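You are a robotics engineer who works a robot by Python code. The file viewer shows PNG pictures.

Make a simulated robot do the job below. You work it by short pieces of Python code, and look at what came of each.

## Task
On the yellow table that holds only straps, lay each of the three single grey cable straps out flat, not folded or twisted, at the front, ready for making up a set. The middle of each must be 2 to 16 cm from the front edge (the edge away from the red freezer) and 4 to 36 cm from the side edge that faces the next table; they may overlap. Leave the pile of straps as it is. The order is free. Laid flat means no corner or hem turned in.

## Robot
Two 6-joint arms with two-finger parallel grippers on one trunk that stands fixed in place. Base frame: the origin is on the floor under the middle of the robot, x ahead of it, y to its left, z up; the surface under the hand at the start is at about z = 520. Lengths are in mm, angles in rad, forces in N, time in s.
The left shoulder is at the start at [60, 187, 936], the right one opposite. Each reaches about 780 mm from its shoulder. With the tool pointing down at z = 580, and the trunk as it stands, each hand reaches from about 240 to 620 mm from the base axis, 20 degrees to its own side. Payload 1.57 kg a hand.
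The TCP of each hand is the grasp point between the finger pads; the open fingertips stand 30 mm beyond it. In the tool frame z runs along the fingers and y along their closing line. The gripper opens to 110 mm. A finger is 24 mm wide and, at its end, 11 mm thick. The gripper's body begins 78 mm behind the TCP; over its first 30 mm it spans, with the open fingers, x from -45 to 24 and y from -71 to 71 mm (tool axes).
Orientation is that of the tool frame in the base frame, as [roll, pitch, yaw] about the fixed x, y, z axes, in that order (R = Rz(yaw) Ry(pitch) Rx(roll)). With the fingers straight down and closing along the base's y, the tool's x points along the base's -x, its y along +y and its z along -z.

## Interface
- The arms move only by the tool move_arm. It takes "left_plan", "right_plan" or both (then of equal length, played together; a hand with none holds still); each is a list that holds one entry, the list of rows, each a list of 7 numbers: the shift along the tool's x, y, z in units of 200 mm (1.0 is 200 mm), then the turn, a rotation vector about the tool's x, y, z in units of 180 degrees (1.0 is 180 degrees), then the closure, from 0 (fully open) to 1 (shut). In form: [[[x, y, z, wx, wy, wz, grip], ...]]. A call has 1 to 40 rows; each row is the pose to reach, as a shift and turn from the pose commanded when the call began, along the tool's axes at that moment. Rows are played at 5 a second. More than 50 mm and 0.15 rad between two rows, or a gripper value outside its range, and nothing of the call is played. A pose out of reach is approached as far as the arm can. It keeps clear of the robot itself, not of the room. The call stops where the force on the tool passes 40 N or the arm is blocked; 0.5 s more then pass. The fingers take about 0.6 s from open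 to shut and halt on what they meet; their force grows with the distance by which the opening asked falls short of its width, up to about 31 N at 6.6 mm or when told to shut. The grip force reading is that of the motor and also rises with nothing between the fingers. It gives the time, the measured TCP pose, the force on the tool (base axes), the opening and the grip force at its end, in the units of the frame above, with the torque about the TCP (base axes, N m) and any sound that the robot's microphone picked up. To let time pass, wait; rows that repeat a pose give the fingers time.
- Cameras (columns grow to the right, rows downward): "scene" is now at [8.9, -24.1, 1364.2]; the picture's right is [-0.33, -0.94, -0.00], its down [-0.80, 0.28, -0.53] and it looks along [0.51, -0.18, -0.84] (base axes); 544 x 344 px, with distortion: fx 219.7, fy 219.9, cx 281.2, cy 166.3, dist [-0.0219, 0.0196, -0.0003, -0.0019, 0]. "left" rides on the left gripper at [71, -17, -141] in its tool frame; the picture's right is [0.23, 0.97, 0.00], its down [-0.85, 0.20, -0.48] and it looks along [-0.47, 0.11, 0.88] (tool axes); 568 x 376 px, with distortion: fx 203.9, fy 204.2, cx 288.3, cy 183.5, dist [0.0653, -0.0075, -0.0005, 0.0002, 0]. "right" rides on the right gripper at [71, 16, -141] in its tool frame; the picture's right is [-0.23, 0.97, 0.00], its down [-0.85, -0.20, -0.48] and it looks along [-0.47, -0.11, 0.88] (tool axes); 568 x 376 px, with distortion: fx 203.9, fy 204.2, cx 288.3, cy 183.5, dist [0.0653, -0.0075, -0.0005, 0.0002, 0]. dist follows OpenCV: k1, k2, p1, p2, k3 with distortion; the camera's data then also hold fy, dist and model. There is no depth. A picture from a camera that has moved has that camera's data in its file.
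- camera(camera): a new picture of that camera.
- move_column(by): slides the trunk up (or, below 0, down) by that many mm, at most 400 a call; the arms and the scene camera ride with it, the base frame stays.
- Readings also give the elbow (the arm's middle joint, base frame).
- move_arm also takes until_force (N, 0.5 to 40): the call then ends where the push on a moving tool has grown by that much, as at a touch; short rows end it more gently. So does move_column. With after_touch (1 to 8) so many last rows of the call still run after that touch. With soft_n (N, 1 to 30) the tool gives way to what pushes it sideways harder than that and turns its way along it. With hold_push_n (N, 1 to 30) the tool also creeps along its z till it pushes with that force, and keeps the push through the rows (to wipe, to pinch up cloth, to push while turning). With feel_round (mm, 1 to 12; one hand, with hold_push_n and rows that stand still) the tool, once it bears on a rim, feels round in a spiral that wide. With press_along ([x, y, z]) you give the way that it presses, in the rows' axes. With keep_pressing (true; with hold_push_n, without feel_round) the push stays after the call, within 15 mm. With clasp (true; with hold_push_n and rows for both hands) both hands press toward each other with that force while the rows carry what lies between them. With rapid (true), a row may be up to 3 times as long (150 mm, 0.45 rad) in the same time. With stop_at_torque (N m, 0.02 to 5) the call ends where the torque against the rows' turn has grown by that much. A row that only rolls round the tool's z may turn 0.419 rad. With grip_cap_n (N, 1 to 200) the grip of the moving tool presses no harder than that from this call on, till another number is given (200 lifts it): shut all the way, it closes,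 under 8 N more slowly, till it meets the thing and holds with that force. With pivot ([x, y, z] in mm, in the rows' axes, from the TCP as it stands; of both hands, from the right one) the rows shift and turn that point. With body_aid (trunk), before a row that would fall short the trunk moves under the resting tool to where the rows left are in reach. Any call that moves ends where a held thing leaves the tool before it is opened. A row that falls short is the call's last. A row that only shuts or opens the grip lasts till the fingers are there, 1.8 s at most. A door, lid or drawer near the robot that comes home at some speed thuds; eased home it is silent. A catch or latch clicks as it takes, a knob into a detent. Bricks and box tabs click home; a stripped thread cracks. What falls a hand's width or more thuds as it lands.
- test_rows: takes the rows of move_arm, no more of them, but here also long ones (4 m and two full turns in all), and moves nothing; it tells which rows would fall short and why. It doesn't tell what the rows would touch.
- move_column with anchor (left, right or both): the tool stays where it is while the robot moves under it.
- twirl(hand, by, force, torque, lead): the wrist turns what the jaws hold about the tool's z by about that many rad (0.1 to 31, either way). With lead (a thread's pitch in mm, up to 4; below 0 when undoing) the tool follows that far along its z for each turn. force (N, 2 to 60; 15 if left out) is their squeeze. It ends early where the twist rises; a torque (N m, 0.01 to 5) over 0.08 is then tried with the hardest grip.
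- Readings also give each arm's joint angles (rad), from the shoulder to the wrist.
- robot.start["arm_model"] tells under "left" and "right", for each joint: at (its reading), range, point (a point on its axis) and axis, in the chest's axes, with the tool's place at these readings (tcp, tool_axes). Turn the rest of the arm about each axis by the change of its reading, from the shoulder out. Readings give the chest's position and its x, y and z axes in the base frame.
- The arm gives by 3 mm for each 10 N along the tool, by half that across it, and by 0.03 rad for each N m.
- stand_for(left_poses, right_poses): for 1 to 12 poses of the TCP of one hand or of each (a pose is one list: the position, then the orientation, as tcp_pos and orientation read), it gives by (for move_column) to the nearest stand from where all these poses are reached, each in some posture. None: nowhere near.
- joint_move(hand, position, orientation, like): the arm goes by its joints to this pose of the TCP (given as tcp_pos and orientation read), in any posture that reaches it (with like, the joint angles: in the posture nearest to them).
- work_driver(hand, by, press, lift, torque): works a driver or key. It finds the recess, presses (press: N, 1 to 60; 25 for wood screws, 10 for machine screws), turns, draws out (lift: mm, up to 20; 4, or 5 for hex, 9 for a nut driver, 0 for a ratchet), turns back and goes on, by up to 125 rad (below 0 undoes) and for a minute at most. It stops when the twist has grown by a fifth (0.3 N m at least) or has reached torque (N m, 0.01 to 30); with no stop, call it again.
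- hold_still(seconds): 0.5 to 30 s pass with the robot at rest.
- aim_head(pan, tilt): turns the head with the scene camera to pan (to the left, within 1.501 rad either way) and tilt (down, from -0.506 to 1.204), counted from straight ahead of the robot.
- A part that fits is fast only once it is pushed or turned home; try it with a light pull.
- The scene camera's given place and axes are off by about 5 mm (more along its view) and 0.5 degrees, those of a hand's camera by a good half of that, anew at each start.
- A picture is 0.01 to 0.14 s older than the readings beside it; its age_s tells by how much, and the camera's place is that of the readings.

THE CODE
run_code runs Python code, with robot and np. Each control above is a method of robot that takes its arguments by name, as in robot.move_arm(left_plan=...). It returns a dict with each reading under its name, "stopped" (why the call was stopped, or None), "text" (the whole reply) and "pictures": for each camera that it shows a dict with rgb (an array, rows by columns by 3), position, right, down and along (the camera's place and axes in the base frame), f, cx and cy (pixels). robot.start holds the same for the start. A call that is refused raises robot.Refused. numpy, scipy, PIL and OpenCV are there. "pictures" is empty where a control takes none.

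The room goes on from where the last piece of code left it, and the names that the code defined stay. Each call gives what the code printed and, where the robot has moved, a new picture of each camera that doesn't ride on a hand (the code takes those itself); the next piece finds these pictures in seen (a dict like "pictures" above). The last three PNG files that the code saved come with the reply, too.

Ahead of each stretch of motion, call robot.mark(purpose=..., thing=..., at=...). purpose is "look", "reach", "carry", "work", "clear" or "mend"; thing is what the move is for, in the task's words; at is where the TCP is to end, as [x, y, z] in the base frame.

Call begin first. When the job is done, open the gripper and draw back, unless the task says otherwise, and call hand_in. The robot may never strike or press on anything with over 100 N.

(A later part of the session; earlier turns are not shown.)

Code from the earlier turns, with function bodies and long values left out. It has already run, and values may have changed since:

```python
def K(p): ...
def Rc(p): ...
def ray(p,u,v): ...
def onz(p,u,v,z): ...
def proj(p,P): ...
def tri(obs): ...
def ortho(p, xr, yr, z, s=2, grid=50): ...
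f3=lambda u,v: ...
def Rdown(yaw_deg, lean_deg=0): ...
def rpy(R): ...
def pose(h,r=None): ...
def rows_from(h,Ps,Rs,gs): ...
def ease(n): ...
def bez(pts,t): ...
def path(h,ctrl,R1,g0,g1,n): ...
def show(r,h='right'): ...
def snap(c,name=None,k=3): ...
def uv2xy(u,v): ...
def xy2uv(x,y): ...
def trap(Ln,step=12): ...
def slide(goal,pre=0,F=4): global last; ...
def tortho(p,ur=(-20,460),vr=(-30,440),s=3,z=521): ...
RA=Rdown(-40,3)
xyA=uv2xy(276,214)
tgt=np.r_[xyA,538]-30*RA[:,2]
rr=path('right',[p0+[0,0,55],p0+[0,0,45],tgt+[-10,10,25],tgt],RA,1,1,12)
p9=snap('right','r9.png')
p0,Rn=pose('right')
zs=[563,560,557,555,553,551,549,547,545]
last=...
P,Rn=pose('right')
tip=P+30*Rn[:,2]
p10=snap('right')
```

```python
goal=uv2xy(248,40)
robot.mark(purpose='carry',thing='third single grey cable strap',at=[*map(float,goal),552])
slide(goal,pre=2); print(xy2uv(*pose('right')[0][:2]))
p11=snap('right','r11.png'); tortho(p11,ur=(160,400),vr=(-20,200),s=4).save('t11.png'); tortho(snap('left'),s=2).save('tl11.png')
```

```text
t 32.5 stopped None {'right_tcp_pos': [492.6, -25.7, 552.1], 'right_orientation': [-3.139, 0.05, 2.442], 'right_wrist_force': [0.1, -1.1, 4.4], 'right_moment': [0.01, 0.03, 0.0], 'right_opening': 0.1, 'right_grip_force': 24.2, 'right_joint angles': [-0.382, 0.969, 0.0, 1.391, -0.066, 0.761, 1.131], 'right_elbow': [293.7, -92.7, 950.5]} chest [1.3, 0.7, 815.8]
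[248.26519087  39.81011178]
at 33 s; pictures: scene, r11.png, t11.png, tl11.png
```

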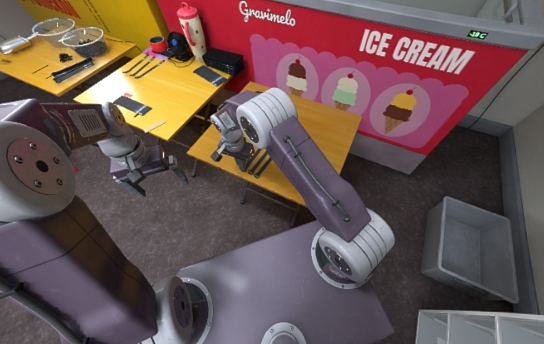

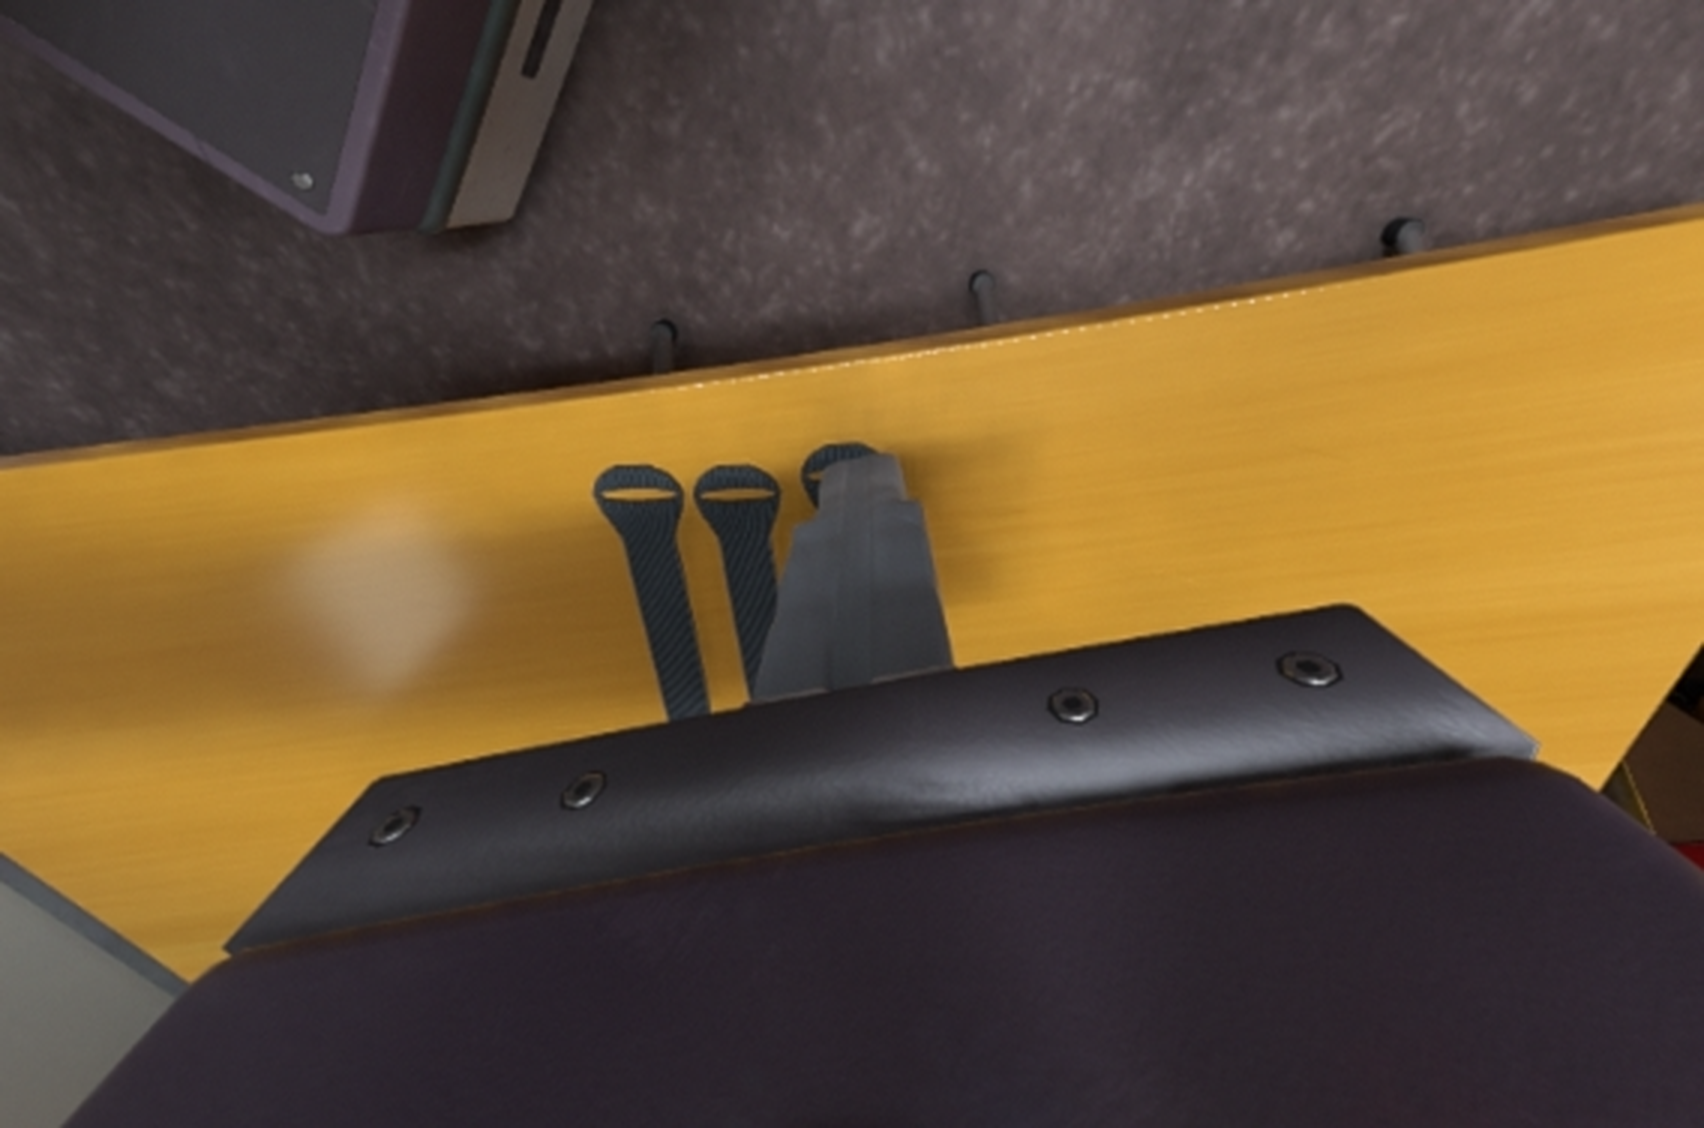

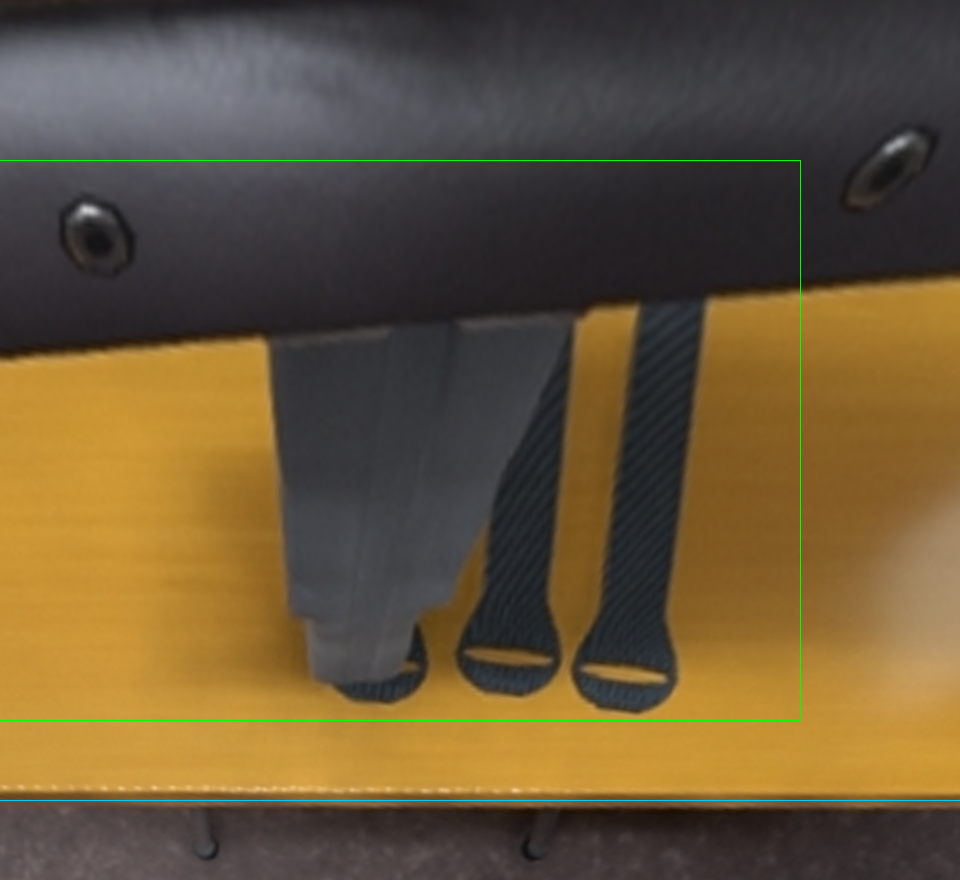

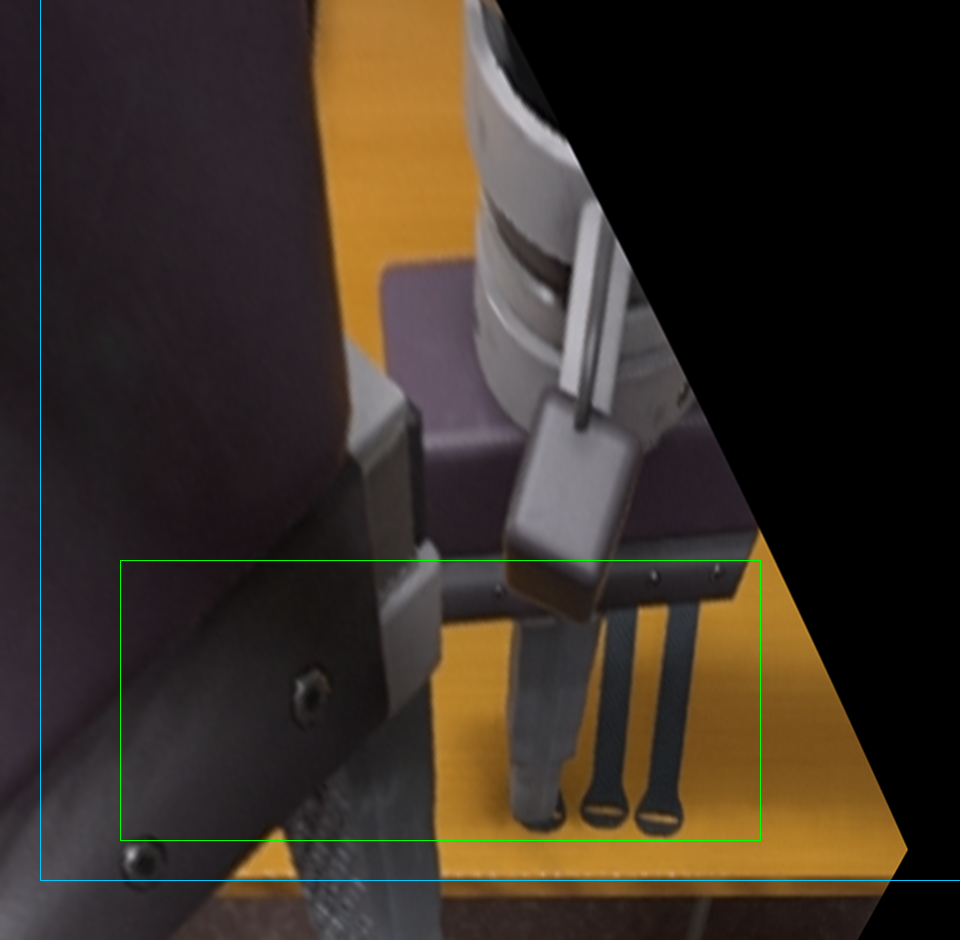

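```python
p0,Rn=pose('right')
end=[480,-105,730]
robot.mark(purpose='clear',thing='three single grey cable straps',at=end)
rr=path('right',[p0+[0,0,90],p0+[0,0,120],end],None,1,0,10)
for i,r in enumerate(rr): r[6]=[1,1,1,.8,.6,.4,.2,0,0,0][i]
last=robot.move_arm(right_plan=[rr]); show(last)
p12=snap('right','r12.png'); tortho(p12,ur=(-40,640),vr=(-30,330),s=2.4).save('t12.png'); s12=snap('scene'); tortho(s12,ur=(-40,640),vr=(-30,520),s=1.8).save('ts12.png')
```

```text
t 34.9 stopped None {'right_tcp_pos': [480.1, -104.2, 727.9], 'right_orientation': [-3.137, 0.05, 2.443], 'right_wrist_force': [0.8, -0.3, -0.4], 'right_moment': [0.0, 0.0, 0.01], 'right_opening': 110.0, 'right_grip_force': 0.0, 'right_joint angles': [-0.22, 0.546, 0.0, 1.443, -0.047, 1.124, 0.939], 'right_elbow': [232.0, -150.2, 1041.5]} chest [1.5, 0.5, 815.9]
at 35 s; pictures: scene, r12.png, t12.png, ts12.png
```

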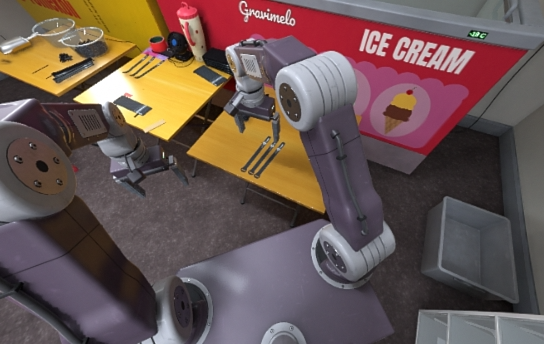

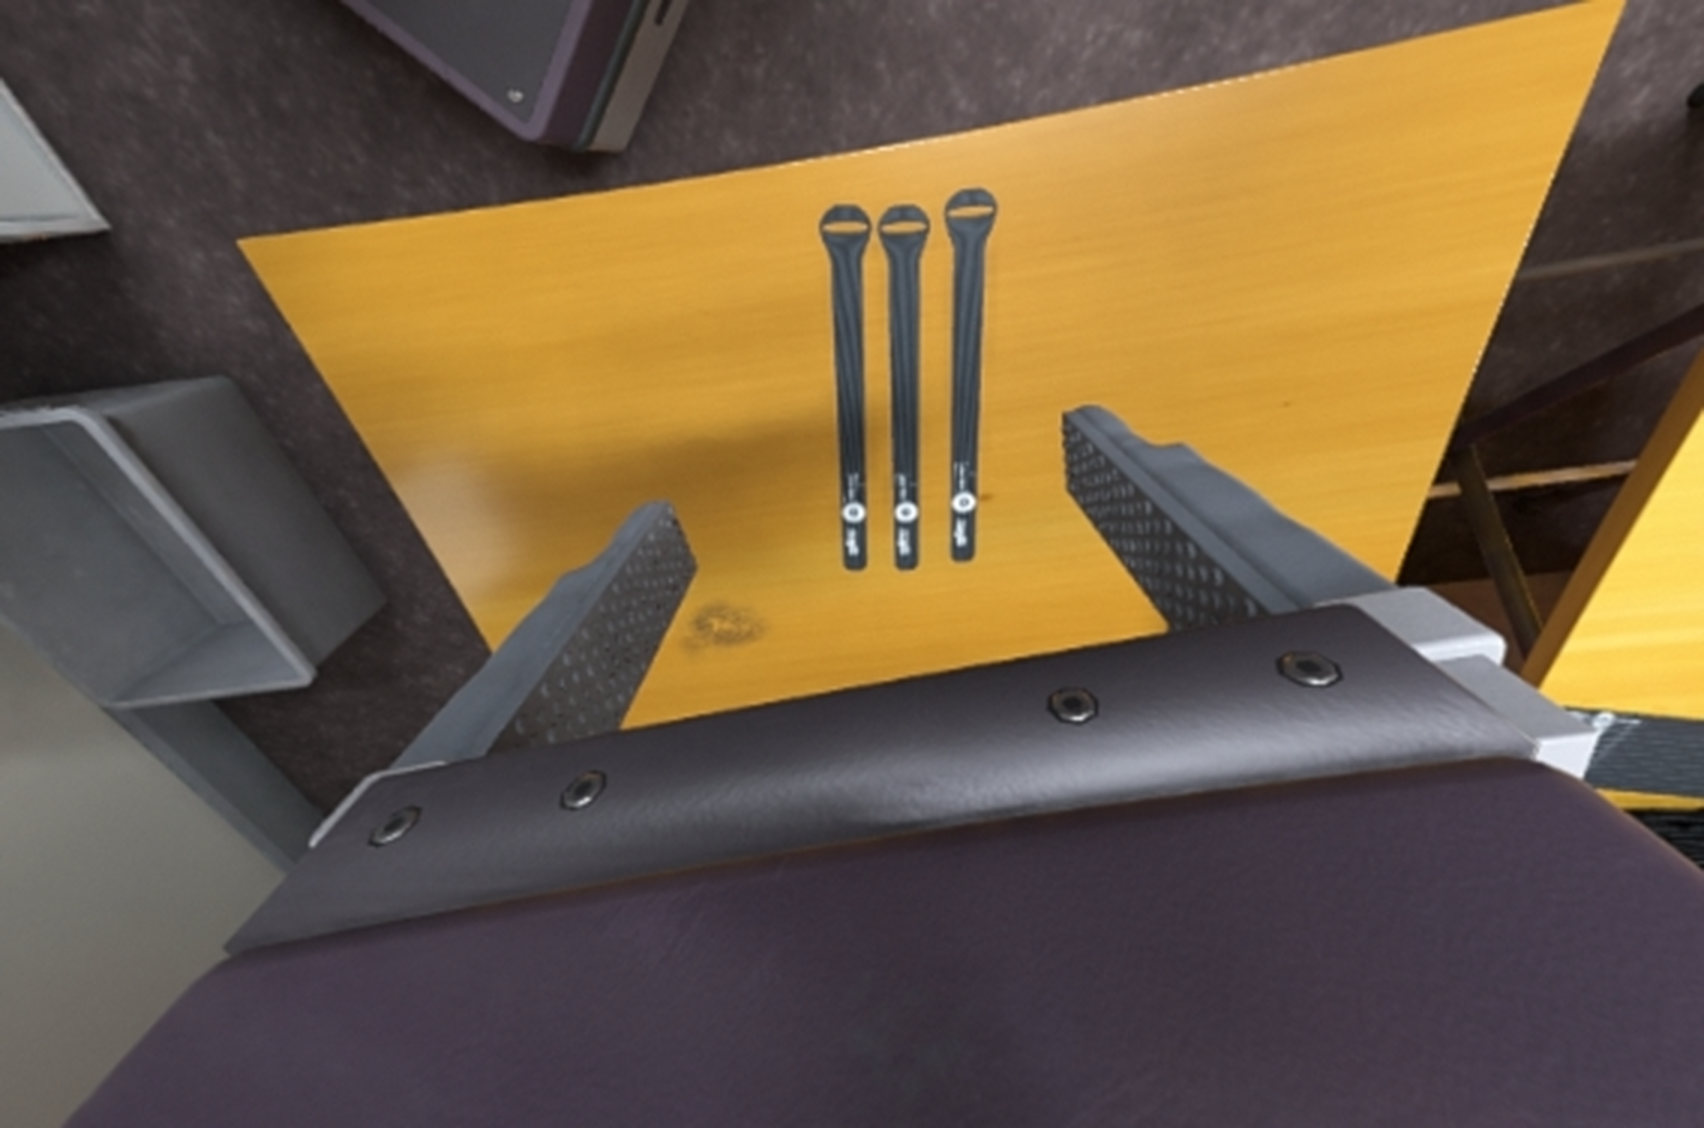

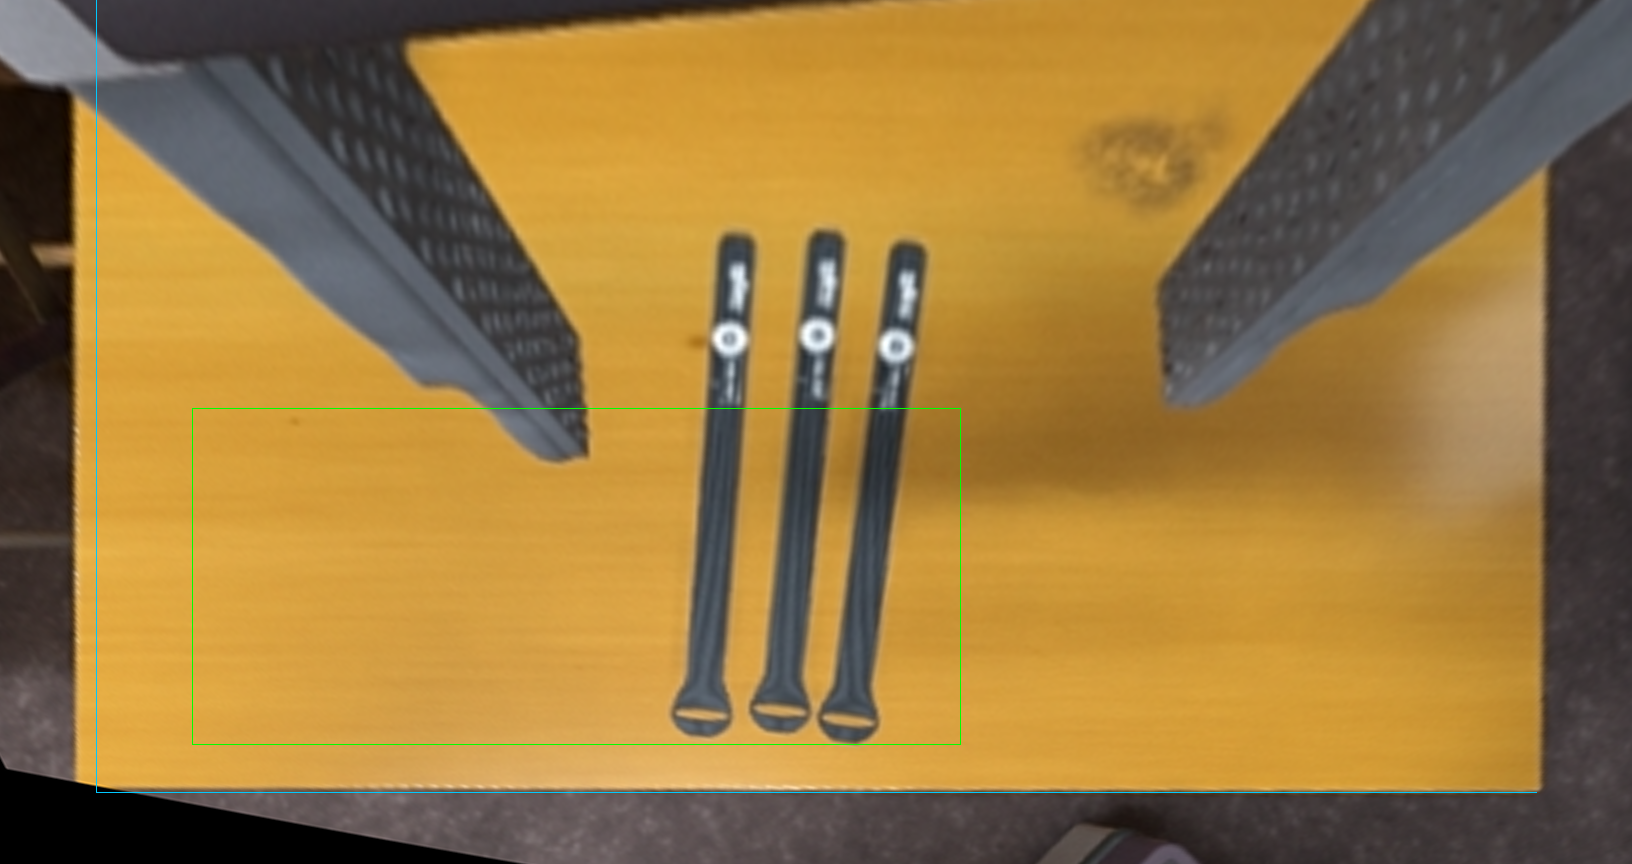

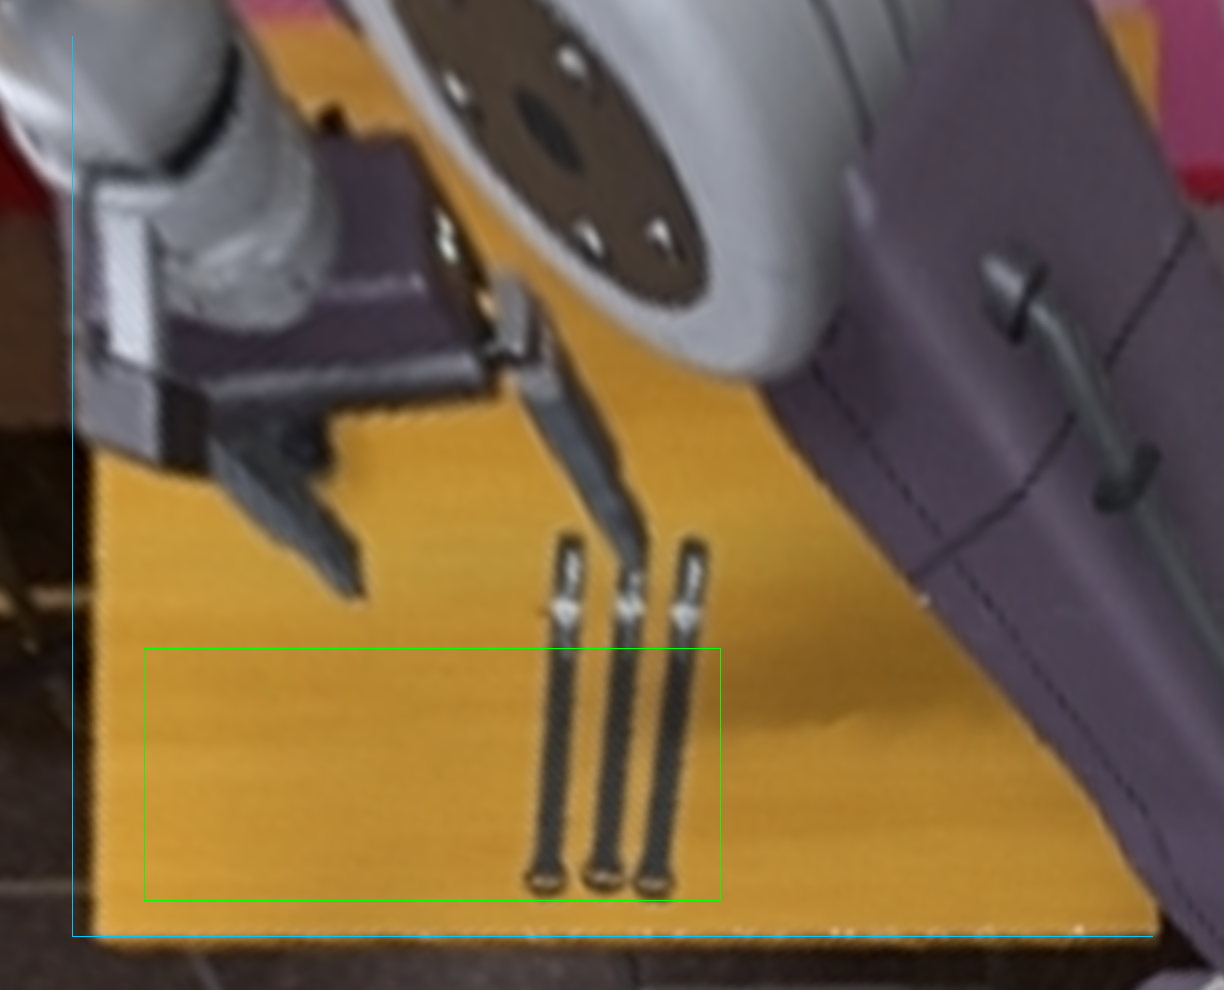

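Request:
hand_in()

```text
Handed in.
```

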